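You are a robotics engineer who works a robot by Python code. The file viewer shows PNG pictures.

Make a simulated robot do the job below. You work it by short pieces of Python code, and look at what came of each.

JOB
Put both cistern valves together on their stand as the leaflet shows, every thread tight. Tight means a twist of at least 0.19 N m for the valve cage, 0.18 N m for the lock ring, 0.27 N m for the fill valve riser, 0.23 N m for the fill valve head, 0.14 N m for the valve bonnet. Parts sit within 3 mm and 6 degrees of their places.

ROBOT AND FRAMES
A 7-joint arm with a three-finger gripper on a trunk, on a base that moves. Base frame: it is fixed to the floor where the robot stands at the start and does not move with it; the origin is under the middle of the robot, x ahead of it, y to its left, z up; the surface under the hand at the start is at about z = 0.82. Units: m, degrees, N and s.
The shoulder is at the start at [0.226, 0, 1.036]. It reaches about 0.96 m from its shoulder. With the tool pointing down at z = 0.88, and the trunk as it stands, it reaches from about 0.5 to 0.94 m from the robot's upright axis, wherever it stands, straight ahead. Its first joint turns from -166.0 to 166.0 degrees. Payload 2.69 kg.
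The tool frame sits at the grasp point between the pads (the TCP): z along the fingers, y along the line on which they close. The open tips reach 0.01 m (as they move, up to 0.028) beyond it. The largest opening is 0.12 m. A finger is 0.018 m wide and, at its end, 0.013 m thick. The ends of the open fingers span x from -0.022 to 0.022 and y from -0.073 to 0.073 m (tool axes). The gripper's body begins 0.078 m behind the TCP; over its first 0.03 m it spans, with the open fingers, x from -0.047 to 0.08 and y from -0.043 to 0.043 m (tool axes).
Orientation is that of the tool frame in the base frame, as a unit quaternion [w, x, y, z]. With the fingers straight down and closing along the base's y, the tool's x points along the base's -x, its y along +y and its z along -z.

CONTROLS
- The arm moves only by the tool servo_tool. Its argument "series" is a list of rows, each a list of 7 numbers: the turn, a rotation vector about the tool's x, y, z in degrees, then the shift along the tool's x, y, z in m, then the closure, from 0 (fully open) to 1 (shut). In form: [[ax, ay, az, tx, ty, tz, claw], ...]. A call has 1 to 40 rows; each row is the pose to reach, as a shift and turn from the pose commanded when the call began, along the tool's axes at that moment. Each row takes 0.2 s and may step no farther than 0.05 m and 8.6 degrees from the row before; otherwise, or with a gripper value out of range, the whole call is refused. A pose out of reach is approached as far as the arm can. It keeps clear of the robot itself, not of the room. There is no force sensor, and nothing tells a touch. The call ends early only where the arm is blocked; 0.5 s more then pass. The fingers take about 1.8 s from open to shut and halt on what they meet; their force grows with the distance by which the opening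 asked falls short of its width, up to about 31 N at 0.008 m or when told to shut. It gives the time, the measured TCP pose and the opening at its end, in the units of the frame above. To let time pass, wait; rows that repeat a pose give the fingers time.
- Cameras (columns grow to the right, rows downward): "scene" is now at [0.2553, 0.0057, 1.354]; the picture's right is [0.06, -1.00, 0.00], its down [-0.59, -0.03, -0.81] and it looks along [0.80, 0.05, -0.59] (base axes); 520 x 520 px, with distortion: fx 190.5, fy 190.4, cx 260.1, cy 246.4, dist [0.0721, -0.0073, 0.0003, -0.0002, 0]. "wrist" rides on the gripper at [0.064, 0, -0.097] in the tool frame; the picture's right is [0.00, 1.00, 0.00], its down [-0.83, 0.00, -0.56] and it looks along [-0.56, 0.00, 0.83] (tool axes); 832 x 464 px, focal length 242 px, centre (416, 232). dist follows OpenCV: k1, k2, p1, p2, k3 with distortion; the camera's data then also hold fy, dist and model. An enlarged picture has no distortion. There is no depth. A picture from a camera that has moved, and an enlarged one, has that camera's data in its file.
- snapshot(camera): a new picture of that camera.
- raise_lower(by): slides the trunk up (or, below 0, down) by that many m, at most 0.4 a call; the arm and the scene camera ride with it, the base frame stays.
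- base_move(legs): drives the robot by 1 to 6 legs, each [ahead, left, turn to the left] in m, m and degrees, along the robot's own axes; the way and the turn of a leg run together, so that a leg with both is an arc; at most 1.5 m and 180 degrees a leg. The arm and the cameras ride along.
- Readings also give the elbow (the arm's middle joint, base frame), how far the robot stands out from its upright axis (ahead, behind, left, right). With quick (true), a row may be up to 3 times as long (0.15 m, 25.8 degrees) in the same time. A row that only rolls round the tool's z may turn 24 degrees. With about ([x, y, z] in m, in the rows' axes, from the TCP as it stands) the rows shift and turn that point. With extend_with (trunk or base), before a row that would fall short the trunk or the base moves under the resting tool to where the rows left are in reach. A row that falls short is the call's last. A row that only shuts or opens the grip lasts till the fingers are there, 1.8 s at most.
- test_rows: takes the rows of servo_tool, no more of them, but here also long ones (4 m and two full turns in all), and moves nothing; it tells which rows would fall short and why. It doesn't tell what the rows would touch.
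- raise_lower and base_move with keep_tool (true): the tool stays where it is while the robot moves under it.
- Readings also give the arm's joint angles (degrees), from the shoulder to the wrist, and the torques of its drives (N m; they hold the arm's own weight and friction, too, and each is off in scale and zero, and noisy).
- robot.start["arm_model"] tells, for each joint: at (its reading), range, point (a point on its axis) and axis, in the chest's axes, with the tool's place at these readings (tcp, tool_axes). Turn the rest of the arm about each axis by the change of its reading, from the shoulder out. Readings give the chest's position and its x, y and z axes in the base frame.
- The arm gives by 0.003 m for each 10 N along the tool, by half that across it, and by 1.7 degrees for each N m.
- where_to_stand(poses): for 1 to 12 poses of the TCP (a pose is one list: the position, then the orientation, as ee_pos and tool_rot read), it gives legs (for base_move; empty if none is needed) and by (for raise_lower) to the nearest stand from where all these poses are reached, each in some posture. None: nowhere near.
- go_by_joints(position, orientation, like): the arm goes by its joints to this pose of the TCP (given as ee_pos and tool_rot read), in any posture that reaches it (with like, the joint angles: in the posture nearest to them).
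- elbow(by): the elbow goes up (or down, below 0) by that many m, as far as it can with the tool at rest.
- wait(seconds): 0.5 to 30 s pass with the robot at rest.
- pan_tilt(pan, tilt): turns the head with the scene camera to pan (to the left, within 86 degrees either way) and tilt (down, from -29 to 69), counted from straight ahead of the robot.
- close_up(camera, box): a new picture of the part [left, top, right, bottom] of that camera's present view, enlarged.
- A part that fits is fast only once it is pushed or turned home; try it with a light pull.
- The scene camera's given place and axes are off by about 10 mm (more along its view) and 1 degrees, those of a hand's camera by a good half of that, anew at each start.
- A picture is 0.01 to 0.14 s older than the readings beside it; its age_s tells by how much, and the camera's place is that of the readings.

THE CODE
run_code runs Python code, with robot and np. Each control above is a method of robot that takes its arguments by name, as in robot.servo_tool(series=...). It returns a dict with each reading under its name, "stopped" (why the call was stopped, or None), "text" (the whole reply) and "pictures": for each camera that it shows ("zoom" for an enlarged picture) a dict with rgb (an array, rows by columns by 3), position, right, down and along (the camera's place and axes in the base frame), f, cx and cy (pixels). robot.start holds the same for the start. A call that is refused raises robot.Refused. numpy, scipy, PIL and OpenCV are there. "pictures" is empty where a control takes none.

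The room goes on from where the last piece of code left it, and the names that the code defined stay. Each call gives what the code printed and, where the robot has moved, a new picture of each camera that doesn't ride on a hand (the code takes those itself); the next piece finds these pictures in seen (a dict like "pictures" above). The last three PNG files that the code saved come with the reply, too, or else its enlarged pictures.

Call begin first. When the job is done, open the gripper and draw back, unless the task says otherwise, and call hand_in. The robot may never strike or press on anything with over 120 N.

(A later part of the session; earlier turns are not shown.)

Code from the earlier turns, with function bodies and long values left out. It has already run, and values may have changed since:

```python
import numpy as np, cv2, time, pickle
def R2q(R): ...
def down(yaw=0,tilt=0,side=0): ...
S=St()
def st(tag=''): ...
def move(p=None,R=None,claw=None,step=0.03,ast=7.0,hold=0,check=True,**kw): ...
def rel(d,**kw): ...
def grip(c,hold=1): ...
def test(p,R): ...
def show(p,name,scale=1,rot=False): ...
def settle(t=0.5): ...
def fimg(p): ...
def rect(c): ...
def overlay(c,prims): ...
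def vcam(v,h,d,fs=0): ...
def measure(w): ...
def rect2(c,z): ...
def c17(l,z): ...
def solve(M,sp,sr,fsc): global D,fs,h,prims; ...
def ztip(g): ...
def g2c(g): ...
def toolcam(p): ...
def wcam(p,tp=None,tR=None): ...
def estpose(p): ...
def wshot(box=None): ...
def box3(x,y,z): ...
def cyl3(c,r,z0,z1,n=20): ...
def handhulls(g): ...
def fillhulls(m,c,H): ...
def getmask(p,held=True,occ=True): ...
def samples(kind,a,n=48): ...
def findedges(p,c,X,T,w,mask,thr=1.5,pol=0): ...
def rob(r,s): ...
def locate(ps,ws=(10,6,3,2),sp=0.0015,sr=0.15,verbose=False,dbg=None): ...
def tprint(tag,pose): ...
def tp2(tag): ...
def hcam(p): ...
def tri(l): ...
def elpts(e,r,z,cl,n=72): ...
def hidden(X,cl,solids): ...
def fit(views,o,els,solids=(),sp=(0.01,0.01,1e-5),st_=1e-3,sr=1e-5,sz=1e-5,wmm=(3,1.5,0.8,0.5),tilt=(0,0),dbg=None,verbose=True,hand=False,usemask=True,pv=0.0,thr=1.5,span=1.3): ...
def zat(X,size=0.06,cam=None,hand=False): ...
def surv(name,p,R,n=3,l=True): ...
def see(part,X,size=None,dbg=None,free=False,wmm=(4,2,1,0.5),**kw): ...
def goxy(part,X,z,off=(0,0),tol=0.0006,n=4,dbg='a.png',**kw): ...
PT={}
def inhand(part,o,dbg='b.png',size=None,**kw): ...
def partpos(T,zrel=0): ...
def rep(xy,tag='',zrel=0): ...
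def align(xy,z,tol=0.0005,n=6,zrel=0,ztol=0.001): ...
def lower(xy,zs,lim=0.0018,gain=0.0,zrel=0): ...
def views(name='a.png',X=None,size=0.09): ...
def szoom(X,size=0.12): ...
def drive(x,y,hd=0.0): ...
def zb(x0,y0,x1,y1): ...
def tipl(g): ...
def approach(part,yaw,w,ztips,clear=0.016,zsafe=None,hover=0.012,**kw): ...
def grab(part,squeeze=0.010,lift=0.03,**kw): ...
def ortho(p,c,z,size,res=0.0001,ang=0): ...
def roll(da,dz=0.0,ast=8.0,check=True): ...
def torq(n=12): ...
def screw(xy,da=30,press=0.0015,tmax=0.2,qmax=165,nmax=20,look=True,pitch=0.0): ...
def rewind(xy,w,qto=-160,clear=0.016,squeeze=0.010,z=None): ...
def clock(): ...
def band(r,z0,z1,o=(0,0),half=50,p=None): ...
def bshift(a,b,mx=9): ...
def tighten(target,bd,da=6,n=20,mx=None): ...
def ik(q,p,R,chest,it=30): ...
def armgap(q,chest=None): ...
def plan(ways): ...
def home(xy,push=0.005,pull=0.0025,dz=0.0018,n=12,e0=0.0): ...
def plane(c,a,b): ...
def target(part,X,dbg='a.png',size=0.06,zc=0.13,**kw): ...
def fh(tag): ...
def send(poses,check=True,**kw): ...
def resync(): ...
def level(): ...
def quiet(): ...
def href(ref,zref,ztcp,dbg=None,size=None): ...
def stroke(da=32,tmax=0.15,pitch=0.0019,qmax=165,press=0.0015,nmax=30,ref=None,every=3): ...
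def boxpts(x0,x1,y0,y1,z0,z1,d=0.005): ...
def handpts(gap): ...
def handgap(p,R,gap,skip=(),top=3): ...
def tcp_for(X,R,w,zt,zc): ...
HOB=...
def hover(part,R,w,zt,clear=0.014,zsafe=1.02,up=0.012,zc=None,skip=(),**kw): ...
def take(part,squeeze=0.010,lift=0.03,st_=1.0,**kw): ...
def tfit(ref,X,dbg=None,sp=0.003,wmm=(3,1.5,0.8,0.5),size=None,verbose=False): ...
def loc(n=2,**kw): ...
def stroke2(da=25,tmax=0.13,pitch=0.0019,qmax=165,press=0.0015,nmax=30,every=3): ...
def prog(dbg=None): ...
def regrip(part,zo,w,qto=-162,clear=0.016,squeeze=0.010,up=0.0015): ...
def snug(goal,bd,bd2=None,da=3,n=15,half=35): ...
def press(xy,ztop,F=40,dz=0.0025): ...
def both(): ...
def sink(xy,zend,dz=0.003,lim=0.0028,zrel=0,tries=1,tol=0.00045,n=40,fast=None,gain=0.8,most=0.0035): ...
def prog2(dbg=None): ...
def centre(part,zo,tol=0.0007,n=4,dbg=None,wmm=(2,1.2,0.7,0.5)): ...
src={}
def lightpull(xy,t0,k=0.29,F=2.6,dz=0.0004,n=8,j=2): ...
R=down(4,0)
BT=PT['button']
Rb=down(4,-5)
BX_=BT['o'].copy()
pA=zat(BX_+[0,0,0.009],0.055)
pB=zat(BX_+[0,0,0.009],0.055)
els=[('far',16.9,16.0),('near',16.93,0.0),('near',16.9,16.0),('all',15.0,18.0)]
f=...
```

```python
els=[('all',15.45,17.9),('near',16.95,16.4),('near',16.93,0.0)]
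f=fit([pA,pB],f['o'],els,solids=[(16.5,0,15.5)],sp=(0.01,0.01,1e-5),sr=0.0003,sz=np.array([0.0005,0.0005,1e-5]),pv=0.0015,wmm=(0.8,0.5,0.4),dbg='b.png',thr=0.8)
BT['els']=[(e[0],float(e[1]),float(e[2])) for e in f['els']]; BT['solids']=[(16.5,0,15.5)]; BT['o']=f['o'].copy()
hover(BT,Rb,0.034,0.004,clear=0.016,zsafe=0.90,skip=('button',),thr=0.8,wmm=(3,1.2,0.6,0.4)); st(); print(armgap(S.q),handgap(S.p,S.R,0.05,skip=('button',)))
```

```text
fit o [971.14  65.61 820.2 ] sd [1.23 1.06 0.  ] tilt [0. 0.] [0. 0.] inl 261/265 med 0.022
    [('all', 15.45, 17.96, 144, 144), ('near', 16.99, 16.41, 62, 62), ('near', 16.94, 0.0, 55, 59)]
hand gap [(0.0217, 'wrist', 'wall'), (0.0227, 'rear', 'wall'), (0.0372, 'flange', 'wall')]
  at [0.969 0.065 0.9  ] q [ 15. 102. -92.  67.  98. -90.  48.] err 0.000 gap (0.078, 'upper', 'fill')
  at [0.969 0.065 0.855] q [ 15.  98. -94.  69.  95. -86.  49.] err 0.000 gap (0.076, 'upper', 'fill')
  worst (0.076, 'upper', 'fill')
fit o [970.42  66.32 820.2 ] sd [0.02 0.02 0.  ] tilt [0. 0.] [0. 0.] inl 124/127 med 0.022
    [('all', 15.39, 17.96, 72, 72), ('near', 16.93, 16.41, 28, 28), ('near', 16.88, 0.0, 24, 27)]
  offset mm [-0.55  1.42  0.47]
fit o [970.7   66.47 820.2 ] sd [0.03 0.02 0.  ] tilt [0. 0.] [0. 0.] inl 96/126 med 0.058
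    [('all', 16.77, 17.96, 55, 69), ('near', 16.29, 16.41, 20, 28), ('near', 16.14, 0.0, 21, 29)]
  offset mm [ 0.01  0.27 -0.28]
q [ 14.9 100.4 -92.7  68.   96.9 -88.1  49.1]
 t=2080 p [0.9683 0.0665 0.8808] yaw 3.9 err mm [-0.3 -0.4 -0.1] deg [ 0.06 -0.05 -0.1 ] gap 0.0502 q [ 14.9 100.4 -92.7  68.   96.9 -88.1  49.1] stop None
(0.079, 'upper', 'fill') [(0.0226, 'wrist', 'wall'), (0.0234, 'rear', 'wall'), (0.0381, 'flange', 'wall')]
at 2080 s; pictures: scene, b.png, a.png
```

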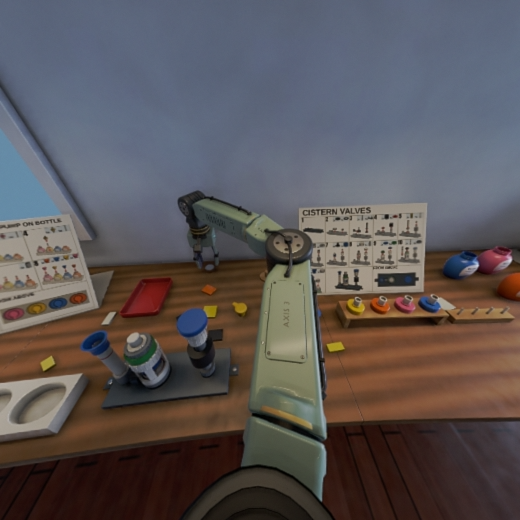

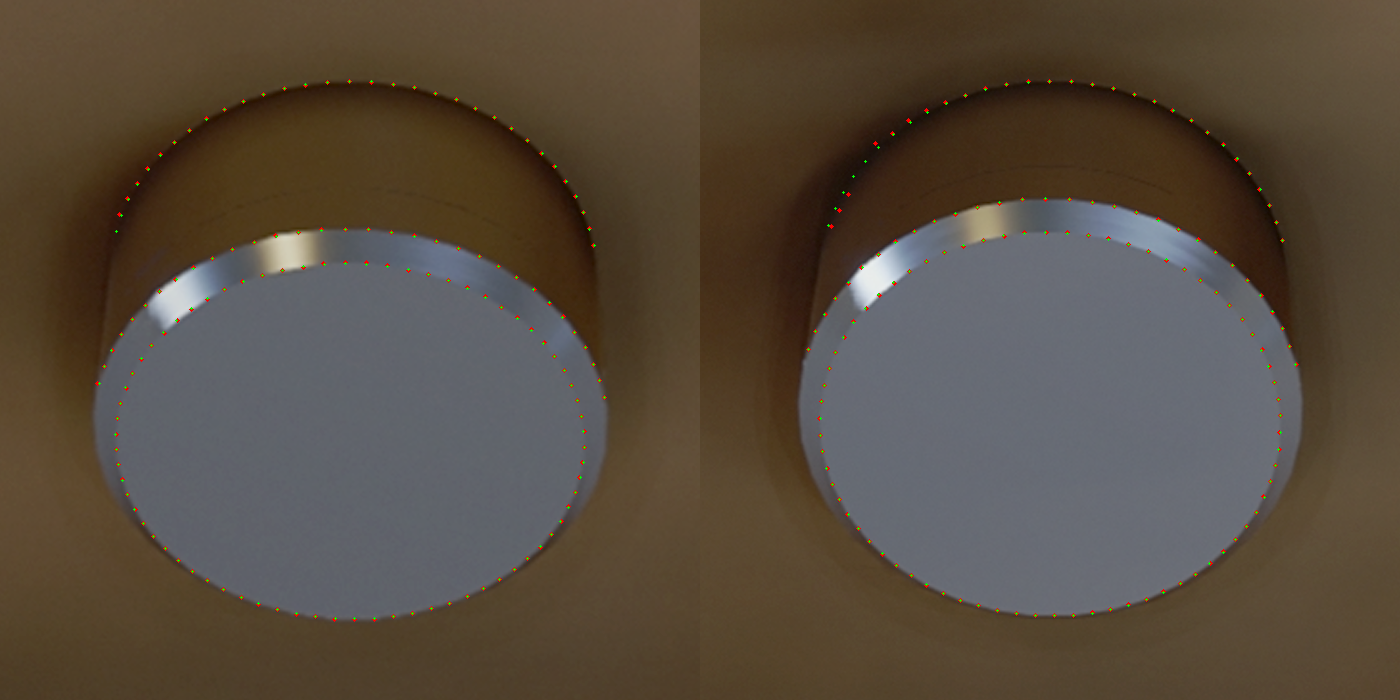

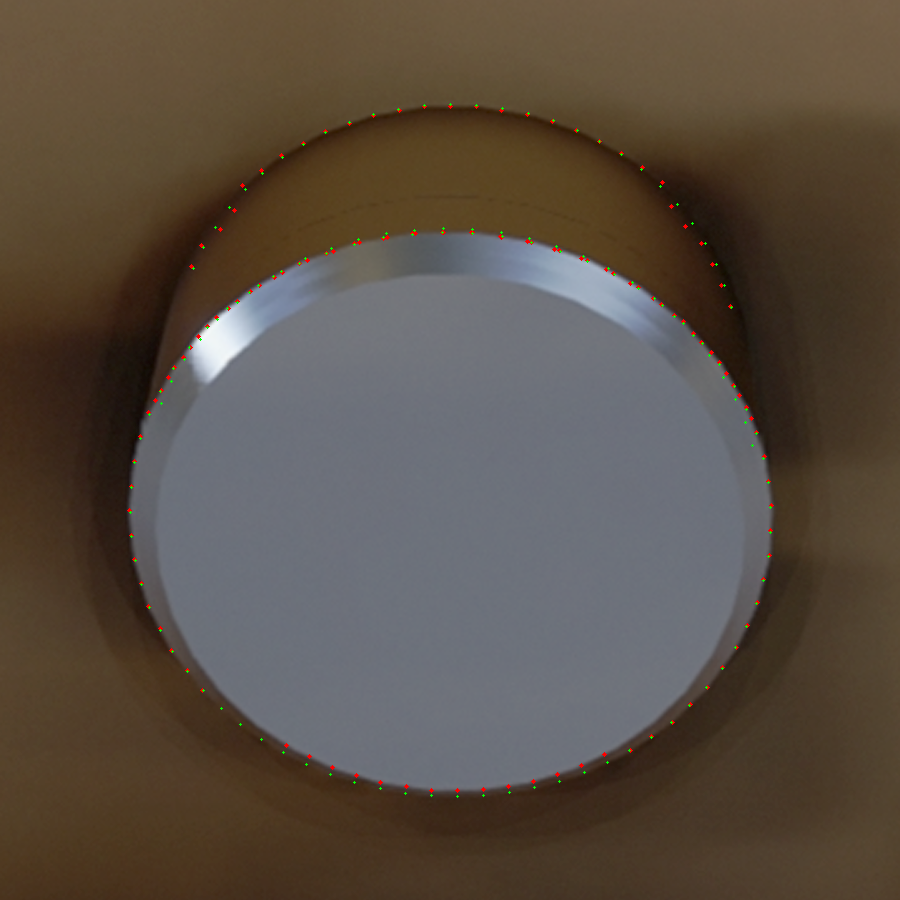

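```python
fine=[('all',15.45,17.96),('near',16.99,16.41),('near',16.94,0.0)]
BT['els']=[('near',16.99,16.41),('far',16.99,16.41),('near',16.94,0.0)]
f=take(BT,squeeze=0.010,lift=0.03,st_=2.0,thr=0.8,sr=1e-5,wmm=(2.5,1.2,0.6,0.4))
BT['els']=fine
f=inhand(BT,S.ho,tilt=S.ht,st_=2.0,sp=(0.001,0.001,0.001),wmm=(0.7,0.5,0.4),thr=0.8,dbg='a.png')
```

```text
fit o [971.8   66.51 820.2 ] sd [0.02 0.02 0.  ] tilt [0. 0.] [0. 0.] inl 83/93 med 0.045
    [('near', 16.99, 16.41, 28, 29), ('far', 16.99, 16.41, 33, 38), ('near', 16.94, 0.0, 22, 26)]
  offset mm [ 1.38  0.31 -0.67]
fit o [971.06  66.95 820.2 ] sd [0.02 0.03 0.  ] tilt [0. 0.] [0. 0.] inl 71/89 med 0.058
    [('near', 16.99, 16.41, 27, 29), ('far', 16.99, 16.41, 20, 35), ('near', 16.94, 0.0, 24, 25)]
  offset mm [-0.14 -0.53 -0.01]
expected in hand [ -1.06  -0.54 -34.35] [-0.03  4.87]
gap 0.0331
 t=2084 p [0.97   0.0689 0.8841] yaw 3.9 err mm [ 0.1  1.7 -0.9] deg [ 0.06 -0.05 -0.1 ] gap 0.0331 q [ 14.5 100.5 -92.5  67.2  97.  -88.6  48.8] stop None
fit o [ -0.95  -0.04 -34.57] sd [0.07 0.04 0.12] tilt [-0.14  4.95] [0.19 0.13] inl 77/77 med 0.023
    [('near', 16.99, 16.41, 24, 24), ('far', 16.99, 16.41, 25, 25), ('near', 16.94, 0.0, 28, 28)]
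fit o [ -1.14  -0.06 -33.94] sd [0.07 0.05 0.13] tilt [-0.26  4.71] [0.16 0.11] inl 100/107 med 0.035
    [('all', 15.45, 17.96, 49, 56), ('near', 16.99, 16.41, 23, 23), ('near', 16.94, 0.0, 28, 28)]
at 2084 s; pictures: scene, b.png, a.png
```

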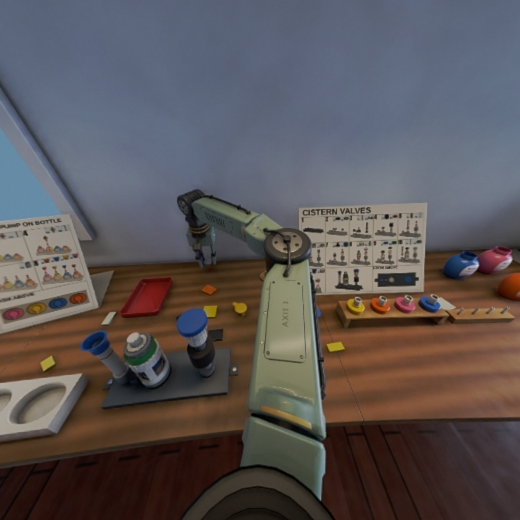

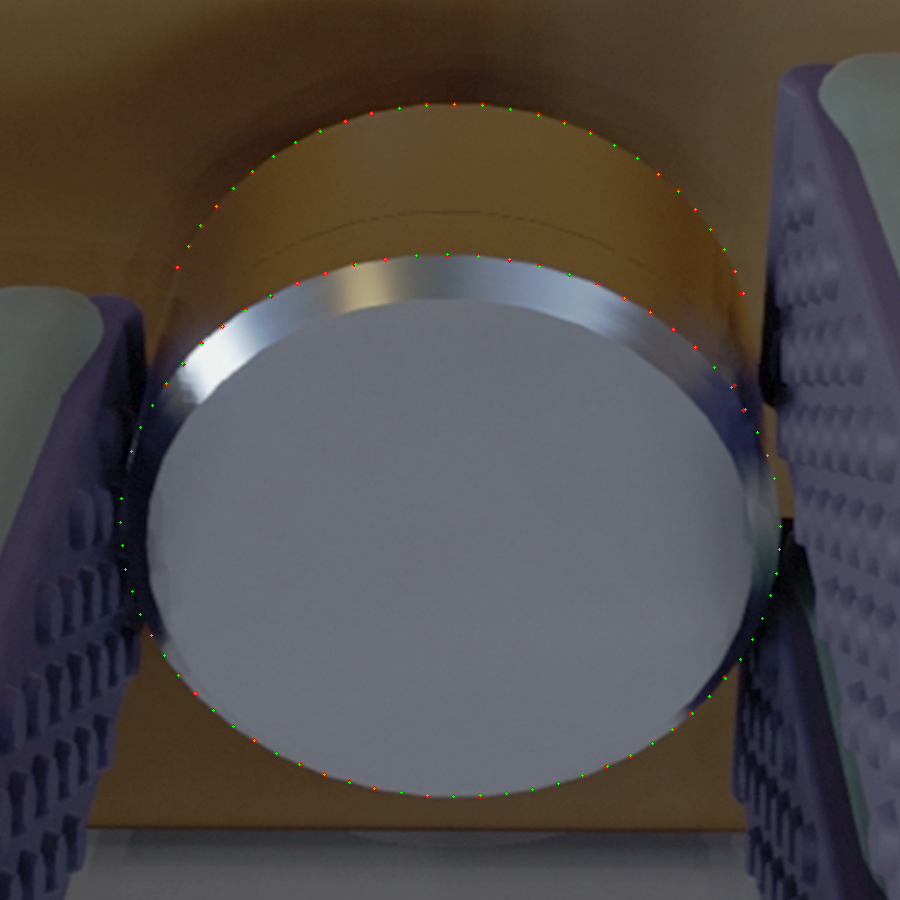

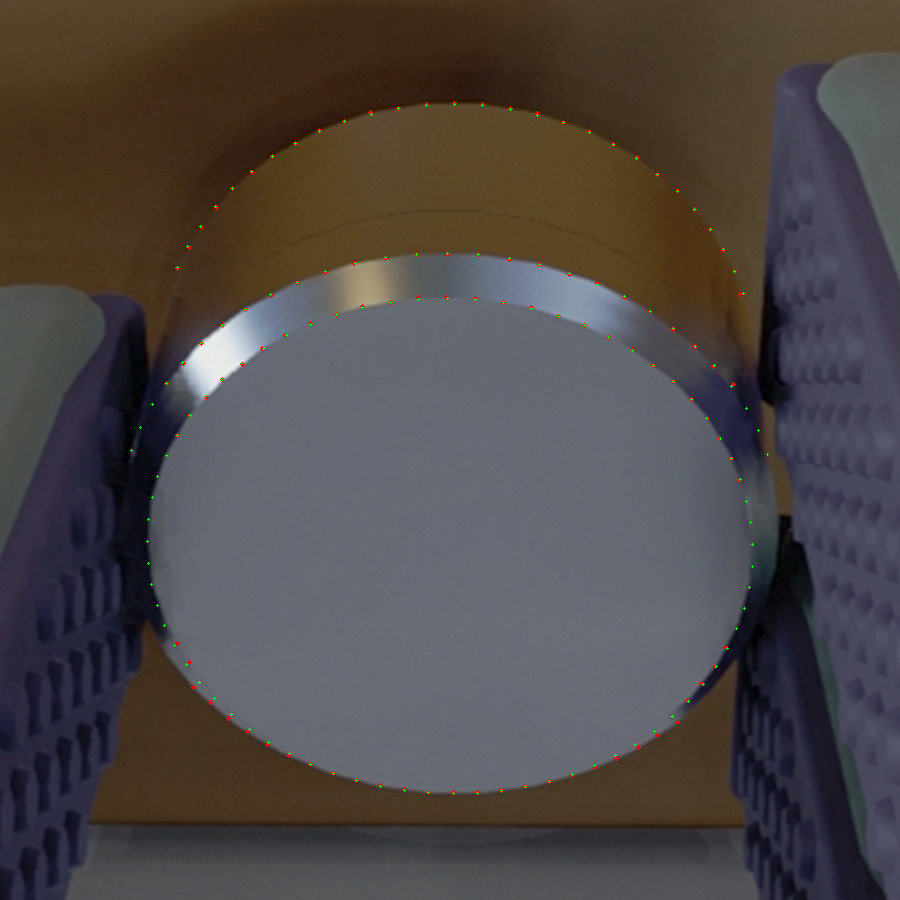

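```python
HOB.pop('button',None)
move([0.92,0.06,0.94],Rb,step=0.02); move([0.86,0.03,1.04],Rb); move([0.745,-0.145,1.09],Rb); st()
drive(0.0,0.10,0); st()
BT['els']=[('near',16.99,16.41),('far',16.99,16.41),('near',16.94,0.0)]
f=inhand(BT,S.ho,tilt=S.ht,st_=1.0,sp=(0.001,0.001,0.001),wmm=(1.0,0.6,0.4),thr=0.8,dbg='b.png')
w=plan([(np.array([0.615,0.0995,1.09]),Rb),(np.array([0.615,0.0995,1.055]),Rb)])
move([0.617,0.0995,1.09],Rb); move([0.617,0.0995,1.057],Rb,step=0.015); settle()
T=loc(); print(T[0],S.info)
LX=np.array([0.5959,0.0995,0.9935])
p=zat(LX-[0,0,0.008],0.06); p['ep'],p['eR']=S.T
LTT=[('far',10.0,-1.5),('near',10.0,-1.5),('all',8.5,0.0)]
f1=fit([p],LX,LTT,sp=(0.003,0.003,0.001),wmm=(1.2,0.7,0.4),dbg='a.png',thr=0.8,span=2)
```

```text
t=2089 p [ 0.7451 -0.1463  1.09  ] yaw 3.9 err mm [ 0.1 -1.3  0. ] deg [ 0.18 -0.04 -0.09] gap 0.0331 q [  62.9  112.4  -58.5  110.1  119.4 -105.9   54.2] stop None
base [0.0004, 0.1085, -0.2] stop None tcp [0.619  0.103  1.0916] yaw 3.7 [0.658, 0.306, 0.306, 0.344]
 t=2092 p [0.619  0.103  1.0916] yaw 3.7 err mm [-0.   0.6  1.2] deg [0. 0. 0.] gap 0.0331 q [  62.8  112.4  -58.6  110.   119.4 -105.9   54.2] stop None
fit o [ -0.74  -0.03 -35.15] sd [0.07 0.04 0.12] tilt [-0.03  5.07] [0.17 0.12] inl 77/78 med 0.025
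    [('near', 16.99, 16.41, 24, 24), ('far', 16.99, 16.41, 24, 25), ('near', 16.94, 0.0, 29, 29)]
  at [0.615 0.1   1.09 ] q [  64.  112.  -58.  111.  119. -106.   54.] err 0.000 gap (0.185, 'fore', 'fill')
  at [0.615 0.1   1.055] q [  65.  109.  -61.  115.  117. -103.   55.] err 0.000 gap (0.159, 'wrist', 'fill')
  worst (0.159, 'wrist', 'fill')
[0.6176 0.1011 1.0585] {'n': 91, 'inl': 58, 'med': 0.36269033031018416, 'sd': array([0.18, 0.15, 0.13]), 'dx': array([0.12, 0.91, 1.23]), 'dr': array([ 0.01,  0.02, -0.07])}
fit o [595.9  100.12 993.42] sd [0.06 0.02 0.18] tilt [0. 0.] [0. 0.] inl 129/136 med 0.019
    [('far', 10.0, -1.5, 37, 39), ('near', 10.0, -1.5, 27, 29), ('all', 8.5, 0.0, 65, 68)]
at 2095 s; pictures: scene, b.png, a.png
```

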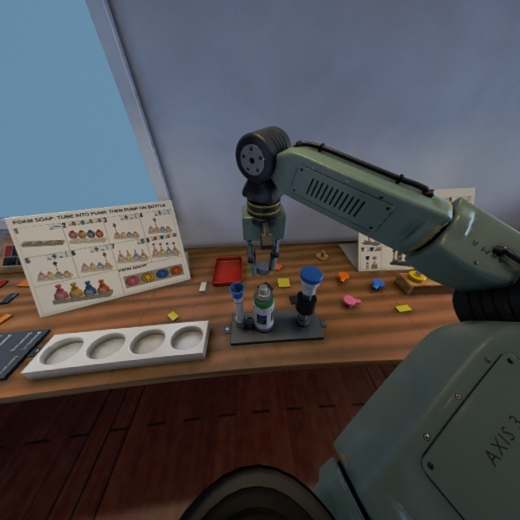

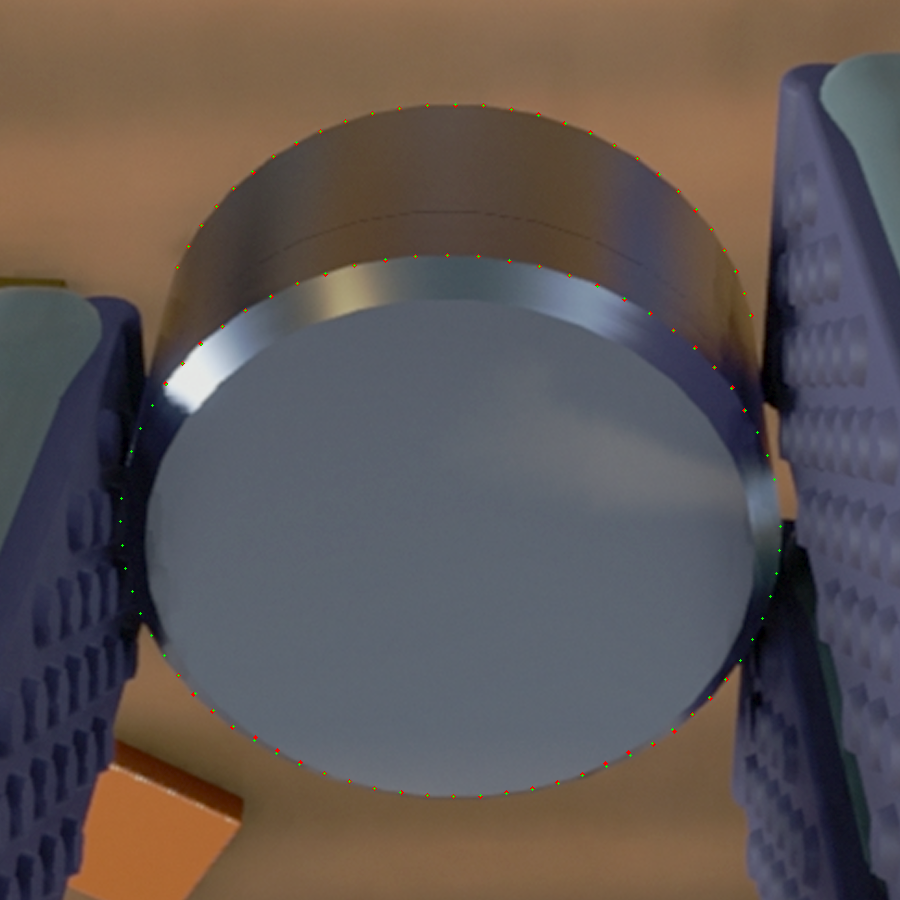

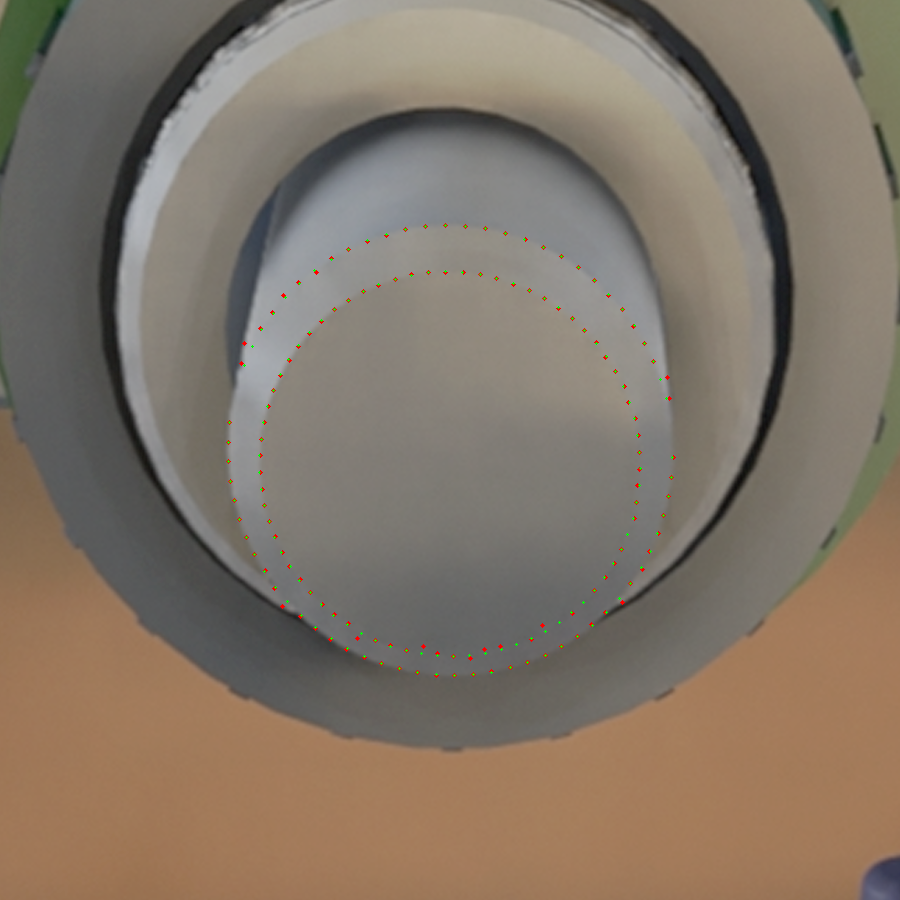

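```python
S.ho=np.array([-0.00093,-0.00004,-0.0346]); S.ht=(-0.12,4.93)
BP=f1['o'][:2].copy()
b=rep(BP,'now'); rel(np.r_[BP+[0.012,0],1.008]-b,step=0.008); settle(); b=rep(BP,'near'); print(S.info)
p2=zat(LX-[0,0,0.008],0.06); p2['ep'],p2['eR']=S.T
f2=fit([p2],f1['o'],LTT,sp=(0.003,0.003,0.0004),wmm=(1.2,0.7,0.4),dbg='a.png',thr=0.8,span=2)
print(handgap(np.r_[BP+[-0.002,0],0.9814+0.0346],Rb,0.044,skip=('lift',)))
```

```text
now part off mm [24.63  1.23] z 1023.92 lean [0.05 0.09] | true-cmd [1.5 1.7 1.5] tau [13.86  8.3  -4.32  0.  ] gap 0.0331 inl 60/93 [0.16 0.15 0.13]
near part off mm [12.71  0.15] z 1007.71 lean [0.12 0.08] | true-cmd [2.3 1.9 1.2] tau [13.46  8.03 -4.61  0.  ] gap 0.0331 inl 73/101 [0.16 0.14 0.11]
{'n': 101, 'inl': 73, 'med': 0.25862646086239394, 'sd': array([0.16, 0.14, 0.11]), 'dx': array([0.38, 1.17, 1.12]), 'dr': array([ 0.01,  0.03, -0.06])}
fit o [596.   100.14 993.45] sd [0.1  0.02 0.28] tilt [0. 0.] [0. 0.] inl 75/80 med 0.015
    [('far', 10.0, -1.5, 7, 9), ('near', 10.0, -1.5, 27, 30), ('all', 8.5, 0.0, 41, 41)]
[(0.0119, 'tip2', 'oft'), (0.0142, 'tip1', 'neck'), (0.0155, 'tip2', 'neck')]
at 2096 s; pictures: scene, a.png
```

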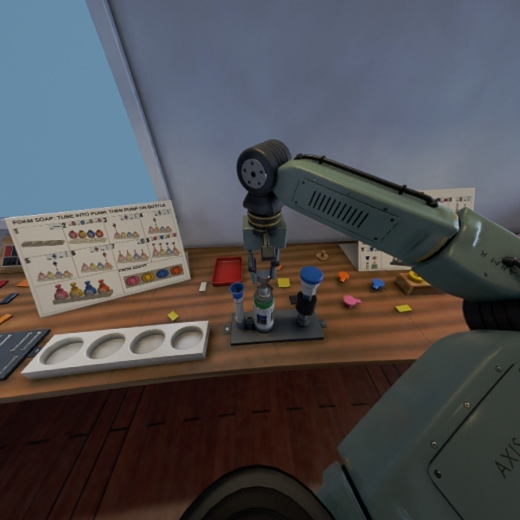

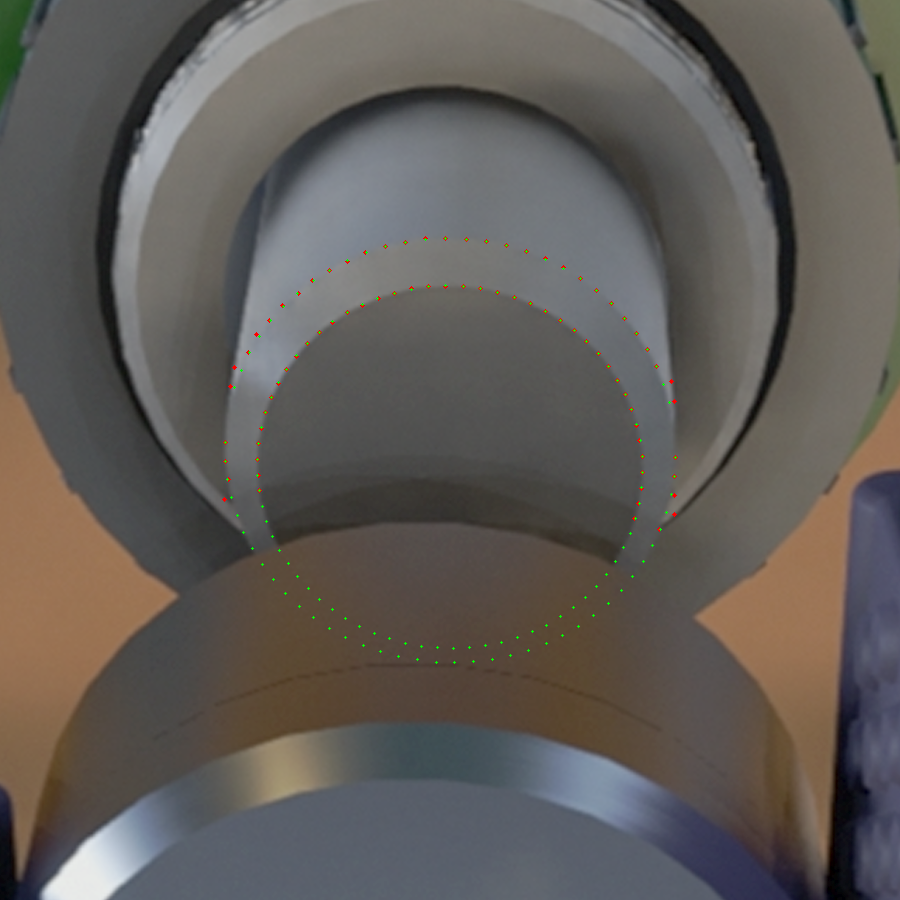

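```python
BP=np.array([0.59595,0.1000])
print(align(BP,1.002,tol=0.001,n=3)); print(align(BP,0.9975,tol=0.0004))
t_free=torq(10)[0]; print(t_free)
r=sink(BP,0.978,dz=0.0015,lim=0.0018,tries=0); print(r); st()
w_,s_=views('a.png',X=[BP[0],BP[1],0.985],size=0.07)
```

```text
align part off mm [12.63  0.28] z 1007.70 lean [0.12 0.09] | true-cmd [2.2 1.9 1.2] tau [13.46  8.03 -4.61  0.  ] gap 0.0331 inl 71/102 [0.16 0.14 0.11]
align part off mm [-1.71 -0.47] z 1001.54 lean [0.02 0.13] | true-cmd [0.5 1.4 0.7] tau [13.37  6.95 -5.01 -0.02] gap 0.0331 inl 66/98 [0.16 0.14 0.11]
align part off mm [-0.27  0.93] z 1001.47 lean [0.09 0.13] | true-cmd [0.3 2.4 0.6] tau [13.63  7.   -5.38  0.04] gap 0.0331 inl 78/100 [0.16 0.14 0.11]
True
align part off mm [-0.26  0.92] z 1001.43 lean [0.09 0.13] | true-cmd [0.3 2.4 0.6] tau [13.63  7.   -5.38  0.04] gap 0.0331 inl 77/101 [0.15 0.14 0.11]
align part off mm [ 0.89 -0.19] z 998.15 lean [0.16 0.1 ] | true-cmd [1.2 2.1 1.3] tau [12.85  8.24 -5.04 -0.01] gap 0.0331 inl 69/101 [0.16 0.14 0.11]
align part off mm [0.92 0.  ] z 997.26 lean [0.13 0.13] | true-cmd [2.1 2.2 1. ] tau [12.58  7.42 -4.69  0.08] gap 0.0331 inl 68/100 [0.15 0.14 0.11]
align part off mm [-0.35  0.03] z 997.15 lean [0.04 0.14] | true-cmd [1.5 2.2 0.9] tau [12.77  7.83 -4.15  0.04] gap 0.0331 inl 66/94 [0.17 0.14 0.11]
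True
[-0.327 13.112  7.71  -4.821 -0.242  0.015 -0.003]
to 995.7 part off mm [-1.51 -0.05] z 996.15 lean [0.03 0.13] | true-cmd [0.3 2.1 1.4] tau [12.9   7.54 -4.28 -0.12] gap 0.0331 inl 70/92 [0.17 0.14 0.11]
to 994.2 part off mm [ 0.02 -0.2 ] z 994.70 lean [0.09 0.1 ] | true-cmd [0.7 1.9 1.5] tau [13.13  7.87 -4.74 -0.08] gap 0.0331 inl 62/95 [0.18 0.14 0.11]
to 992.7 part off mm [ 0.28 -1.13] z 993.40 lean [0.11 0.09] | true-cmd [1.  1.  1.7] tau [12.84  8.24 -4.72  0.  ] gap 0.0331 inl 64/98 [0.17 0.13 0.1 ]
to 991.2 part off mm [ 0.18 -0.01] z 992.21 lean [0.06 0.11] | true-cmd [0.8 1.2 2. ] tau [12.47  7.3  -4.04  0.03] gap 0.0331 inl 69/100 [0.17 0.13 0.1 ]
to 989.7 part off mm [0.12 0.13] z 991.42 lean [0.1  0.09] | true-cmd [0.8 1.4 2.7] tau [12.2   6.14 -4.24  0.01] gap 0.0331 inl 78/100 [0.16 0.13 0.11]
to 988.2 part off mm [0.27 0.21] z 989.11 lean [0.11 0.12] | true-cmd [1.  1.5 1.9] tau [12.54  7.37 -4.28  0.06] gap 0.0331 inl 79/97 [0.16 0.13 0.11]
to 986.7 part off mm [0.29 0.12] z 987.82 lean [0.07 0.1 ] | true-cmd [1.  1.4 2.1] tau [12.56  7.66 -4.6   0.12] gap 0.0331 inl 89/101 [0.16 0.13 0.1 ]
to 985.2 part off mm [0.42 0.1 ] z 986.40 lean [0.14 0.1 ] | true-cmd [1.1 1.3 2.2] tau [13.    7.46 -4.02  0.04] gap 0.0331 inl 90/101 [0.16 0.13 0.1 ]
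to 983.7 part off mm [0.12 0.02] z 985.35 lean [0.05 0.08] | true-cmd [0.8 1.3 2.6] tau [13.37  7.92 -4.    0.05] gap 0.0331 inl 74/97 [0.17 0.13 0.1 ]
to 982.2 part off mm [ 0.74 -0.51] z 983.60 lean [0.07 0.11] | true-cmd [1.4 0.7 2.4] tau [13.23  6.97 -4.27 -0.06] gap 0.0331 inl 79/98 [0.16 0.13 0.1 ]
to 980.7 part off mm [-0.18  0.41] z 982.16 lean [0.05 0.16] | true-cmd [1.1 1.3 2.4] tau [12.58  7.21 -4.54  0.02] gap 0.0331 inl 74/103 [0.18 0.13 0.1 ]
to 979.2 part off mm [-0.23  0.53] z 982.03 lean [0.05 0.16] | true-cmd [1.  1.4 3.8] tau [12.44  5.62 -3.14  0.05] gap 0.0331 inl 75/102 [0.17 0.13 0.1 ]
  held up at 982.0
False
 t=2108 p [0.5946 0.0999 1.0162] yaw 4.0 err mm [1.9 0.9 3.4] deg [-0.06 -0.05  0.01] gap 0.0331 q [  66.9  106.   -62.3  122.7  114.8 -100.6   58. ] stop None
at 2108 s; pictures: scene, a.png
```

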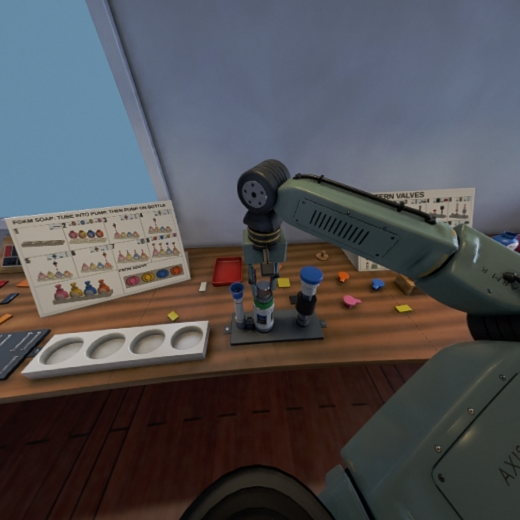

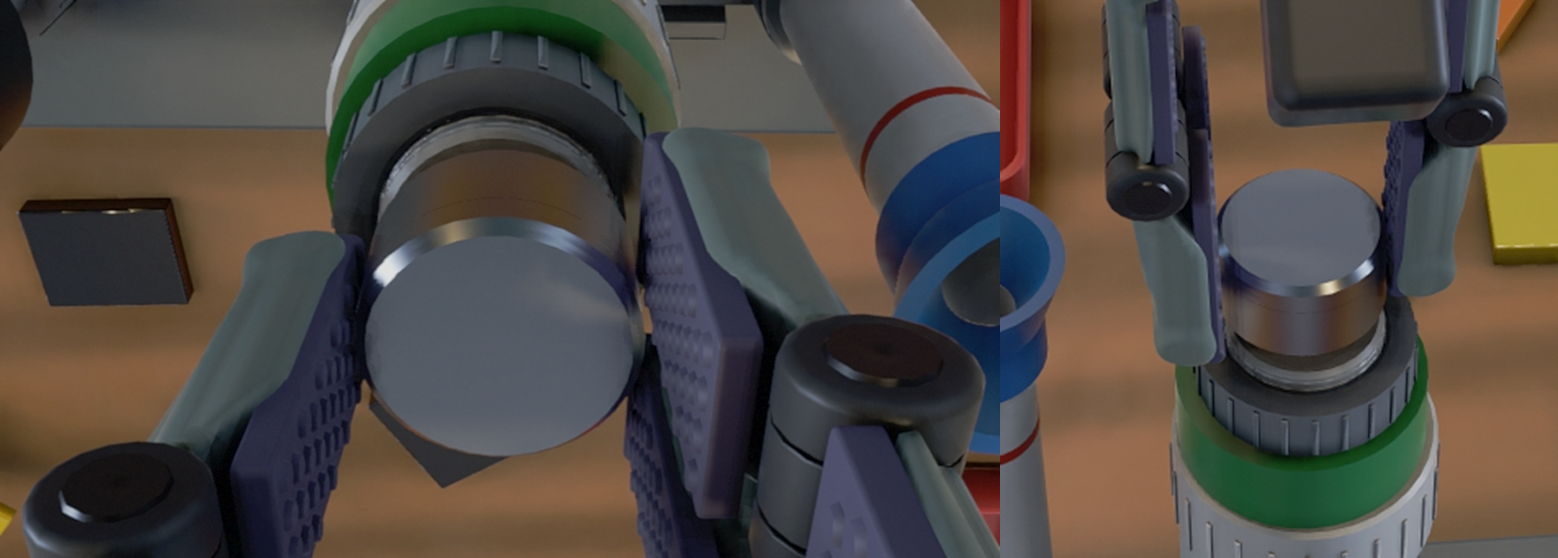

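```python
for i in range(3):
    rel([0,0,-0.0011],step=0.002); rep(BP,'push')
print(torq(6)[0]-t_free)
lag=S.T[0][2]-S.cp[2]
rel([0,0,lag-0.0020],step=0.002)
sA=szoom(np.array([0.58,0.0995,0.895]),0.10)
print(lightpull(BP,t_free,F=2.4,dz=0.00035,n=9))
sB=szoom(np.array([0.58,0.0995,0.895]),0.10)
im=np.hstack([cv2.resize(s['rgb'],(780,780),interpolation=cv2.INTER_CUBIC) for s in (sA,sB)]); show(255*(im/255.)**0.6,'a.png')
```

```text
push part off mm [-0.29  0.33] z 982.10 lean [0.03 0.17] | true-cmd [0.9 1.2 5. ] tau [12.    6.75 -3.25 -0.07] gap 0.0331 inl 81/104 [0.17 0.13 0.1 ]
push part off mm [-0.23  0.32] z 982.05 lean [0.01 0.11] | true-cmd [1.  1.2 6. ] tau [11.79  5.24 -3.   -0.07] gap 0.0331 inl 82/107 [0.17 0.13 0.1 ]
push part off mm [-0.28  0.43] z 981.97 lean [-0.04  0.13] | true-cmd [0.9 1.3 7. ] tau [11.17  4.53 -2.47  0.01] gap 0.0331 inl 84/103 [0.17 0.13 0.1 ]
[-0.4213 -1.342  -2.91    1.9627  0.3737  0.09   -0.0037]
rest part off mm [-0.4   0.37] z 982.05 lean [0.   0.12] | true-cmd [0.8 1.2 2.1] tau [13.6   8.03 -5.05 -0.05] gap 0.0331 inl 77/102 [0.17 0.13 0.1 ]
pull 0.4 N part off mm [-0.15  0.24] z 982.10 lean [0.07 0.08] | true-cmd [1.1 1.1 2.1] tau [13.48  7.88 -4.18  0.  ] gap 0.0331 inl 75/102 [0.18 0.13 0.1 ]
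pull 0.6 N part off mm [-0.19  0.23] z 982.10 lean [0.06 0.08] | true-cmd [1.1 1.1 1.8] tau [13.25  7.76 -4.59 -0.01] gap 0.0331 inl 77/102 [0.17 0.13 0.1 ]
pull -0.1 N part off mm [-0.26  0.23] z 982.11 lean [0.06 0.09] | true-cmd [1.  1.1 1.4] tau [12.93  7.8  -4.44 -0.02] gap 0.0331 inl 79/103 [0.17 0.13 0.1 ]
pull 0.7 N part off mm [-0.91  0.14] z 983.01 lean [0.03 0.12] | true-cmd [0.3 1.  2. ] tau [13.6   8.19 -4.58  0.02] gap 0.0331 inl 83/102 [0.16 0.13 0.1 ]
LOOSE
False
at 2122 s; pictures: scene, a.png
```

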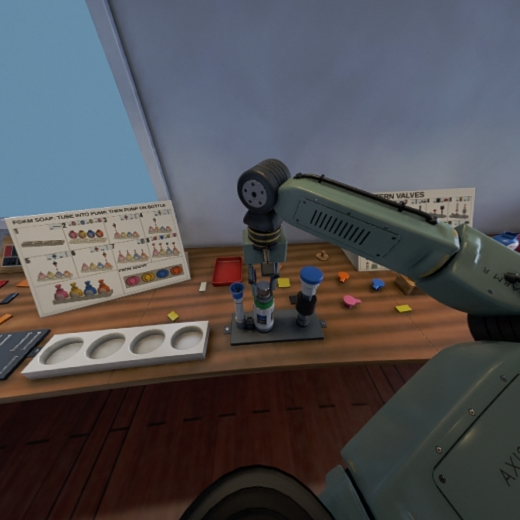

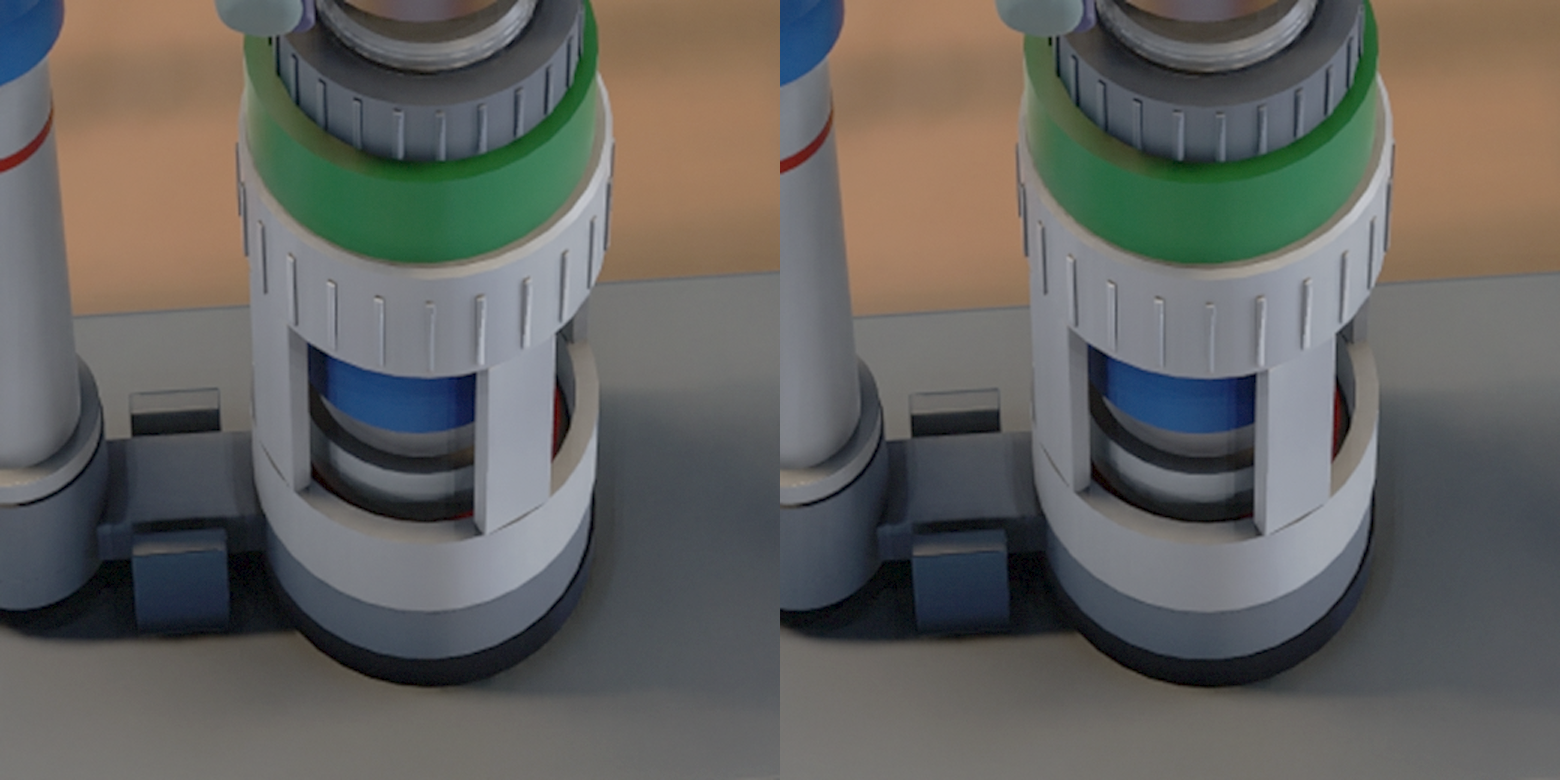

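```python
rel([0,0,0.0015],step=0.002); rep(BP,'up')
sC=szoom(np.array([0.58,0.0995,0.895]),0.10)
def crop(s,box):
    im=cv2.resize(s['rgb'],(780,780),interpolation=cv2.INTER_CUBIC); x0,y0,x1,y1=box; return im[y0:y1,x0:x1]
box=(290,330,600,560)
im=np.hstack([cv2.resize(crop(s,box),(620,460),interpolation=cv2.INTER_CUBIC) for s in (sA,sC)])
d=np.abs(cv2.resize(sA['rgb'],(780,780)).astype(float)-cv2.resize(sC['rgb'],(780,780)).astype(float))
show(255*(im/255.)**0.6,'a.png'); show(np.clip(d*5,0,255),'b.png')
```

```text
up part off mm [-0.16  0.22] z 984.11 lean [0.14 0.1 ] | true-cmd [1.1 1.1 1.6] tau [13.65  8.42 -4.46 -0.03] gap 0.0331 inl 83/105 [0.17 0.13 0.1 ]
at 2123 s; pictures: scene, a.png, b.png
```

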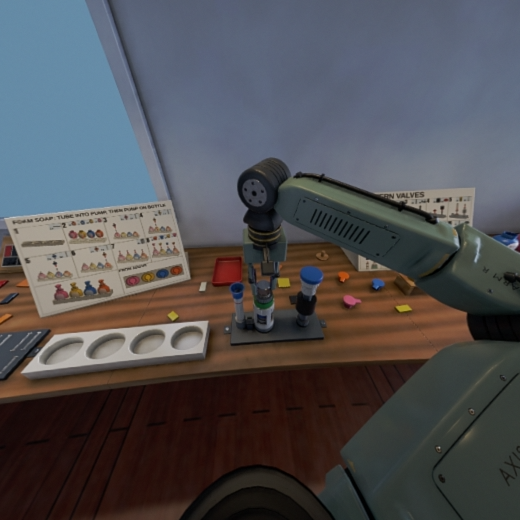

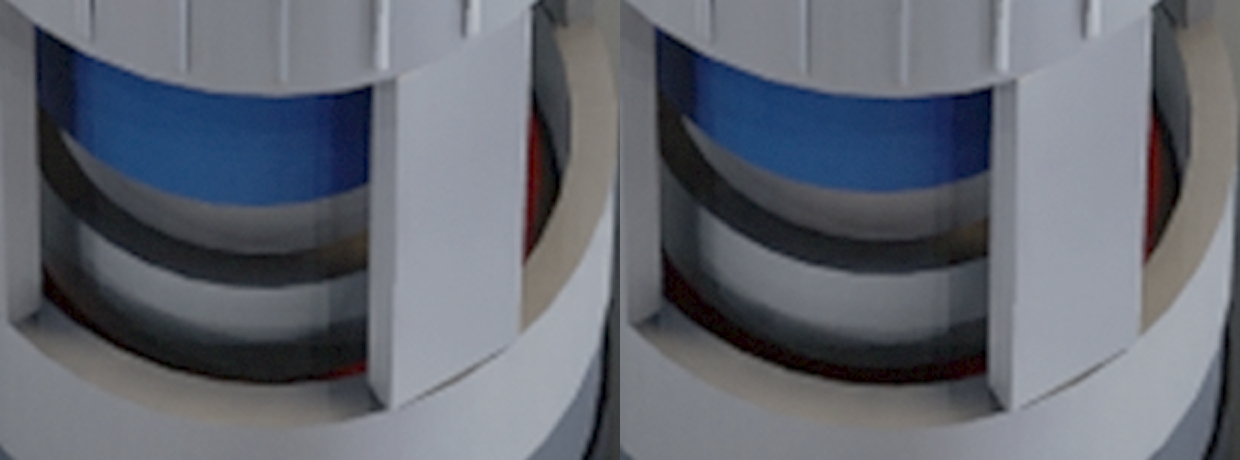

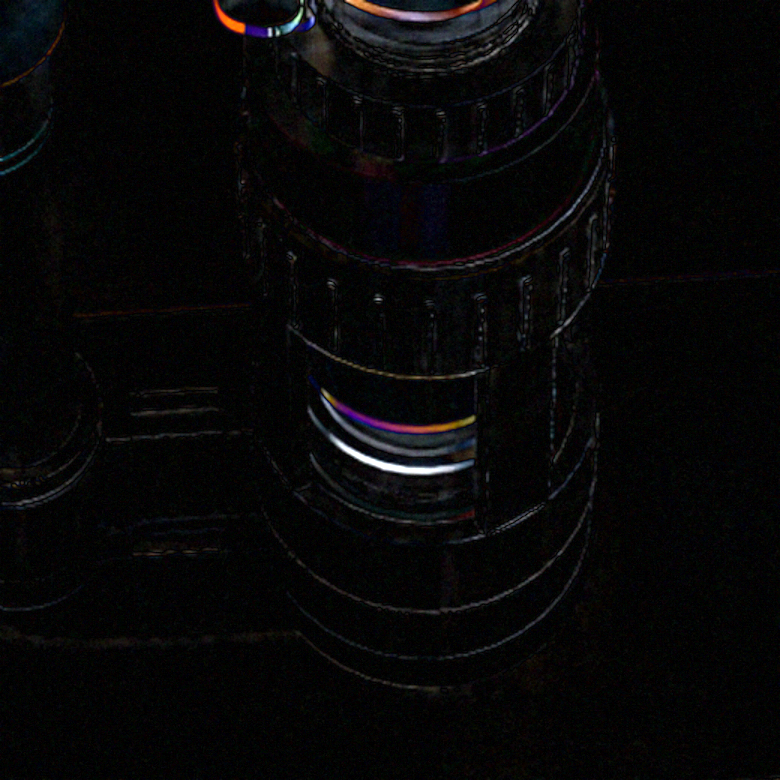

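```python
BP2=np.array([0.5958,0.0997])
b=rep(BP2,'now')
rel(np.r_[(BP2-b[:2])*0.8,-0.002],step=0.002); rep(BP2,'down')
rel([0,0,-0.002],step=0.002); rep(BP2,'down')
rel([0,0,-0.002],step=0.002); rep(BP2,'push'); print(torq(4)[0]-t_free)
lag=S.T[0][2]-S.cp[2]
rel([0,0,lag-0.0026],step=0.002); rep(BP2,'rest')
grip(g2c(0.038)); grip(g2c(0.044)); print(S.gap); S.held=[]
rel([0,0,0.02],step=0.005); rel([0,0,0.025],step=0.01); settle(); T=loc()
BUX=np.r_[BP2,0.982]
p=zat(BUX+[0,0,0.009],0.07); p['ep'],p['eR']=S.T
f=fit([p],BUX,BT['els'],BT['solids'],sp=(0.002,0.002,0.002),st_=2,wmm=(1.2,0.8,0.5),dbg='a.png',thr=0.8,span=1.8)
sD=szoom(np.array([0.58,0.0995,0.895]),0.10)
d=np.abs(cv2.resize(sA['rgb'],(780,780)).astype(float)-cv2.resize(sD['rgb'],(780,780)).astype(float)); show(np.clip(d*5,0,255),'b.png')
```

```text
now part off mm [0.   0.51] z 984.09 lean [0.14 0.1 ] | true-cmd [1.2 1.  1.6] tau [13.65  8.42 -4.46 -0.03] gap 0.0331 inl 88/106 [0.17 0.13 0.1 ]
down part off mm [-0.04 -0.65] z 982.71 lean [0.12 0.08] | true-cmd [1.1 0.3 2.2] tau [12.81  7.92 -5.22 -0.02] gap 0.0331 inl 72/102 [0.17 0.13 0.1 ]
down part off mm [-0.08 -0.6 ] z 981.94 lean [0.03 0.06] | true-cmd [1.  0.3 3.4] tau [11.94  6.26 -3.34 -0.01] gap 0.0331 inl 81/100 [0.17 0.13 0.1 ]
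push part off mm [ 0.15 -0.49] z 981.91 lean [0.   0.06] | true-cmd [1.2 0.4 5.4] tau [11.47  4.08 -2.92 -0.02] gap 0.0331 inl 84/101 [0.17 0.13 0.1 ]
[ 0.1395 -1.187  -3.18    2.026   0.2145 -0.0625 -0.0445]
rest part off mm [ 0.43 -0.21] z 981.95 lean [0.23 0.18] | true-cmd [1.6 0.8 2.7] tau [12.37  7.01 -3.62  0.01] gap 0.0331 inl 80/103 [0.16 0.13 0.1 ]
0.0442
fit o [595.39  99.52 981.5 ] sd [0.1  0.06 0.18] tilt [0.89 1.84] [0.23 0.17] inl 74/96 med 0.076
    [('near', 16.99, 16.41, 29, 29), ('far', 16.99, 16.41, 30, 40), ('near', 16.94, 0.0, 15, 27)]
at 2131 s; pictures: scene, a.png, b.png
```

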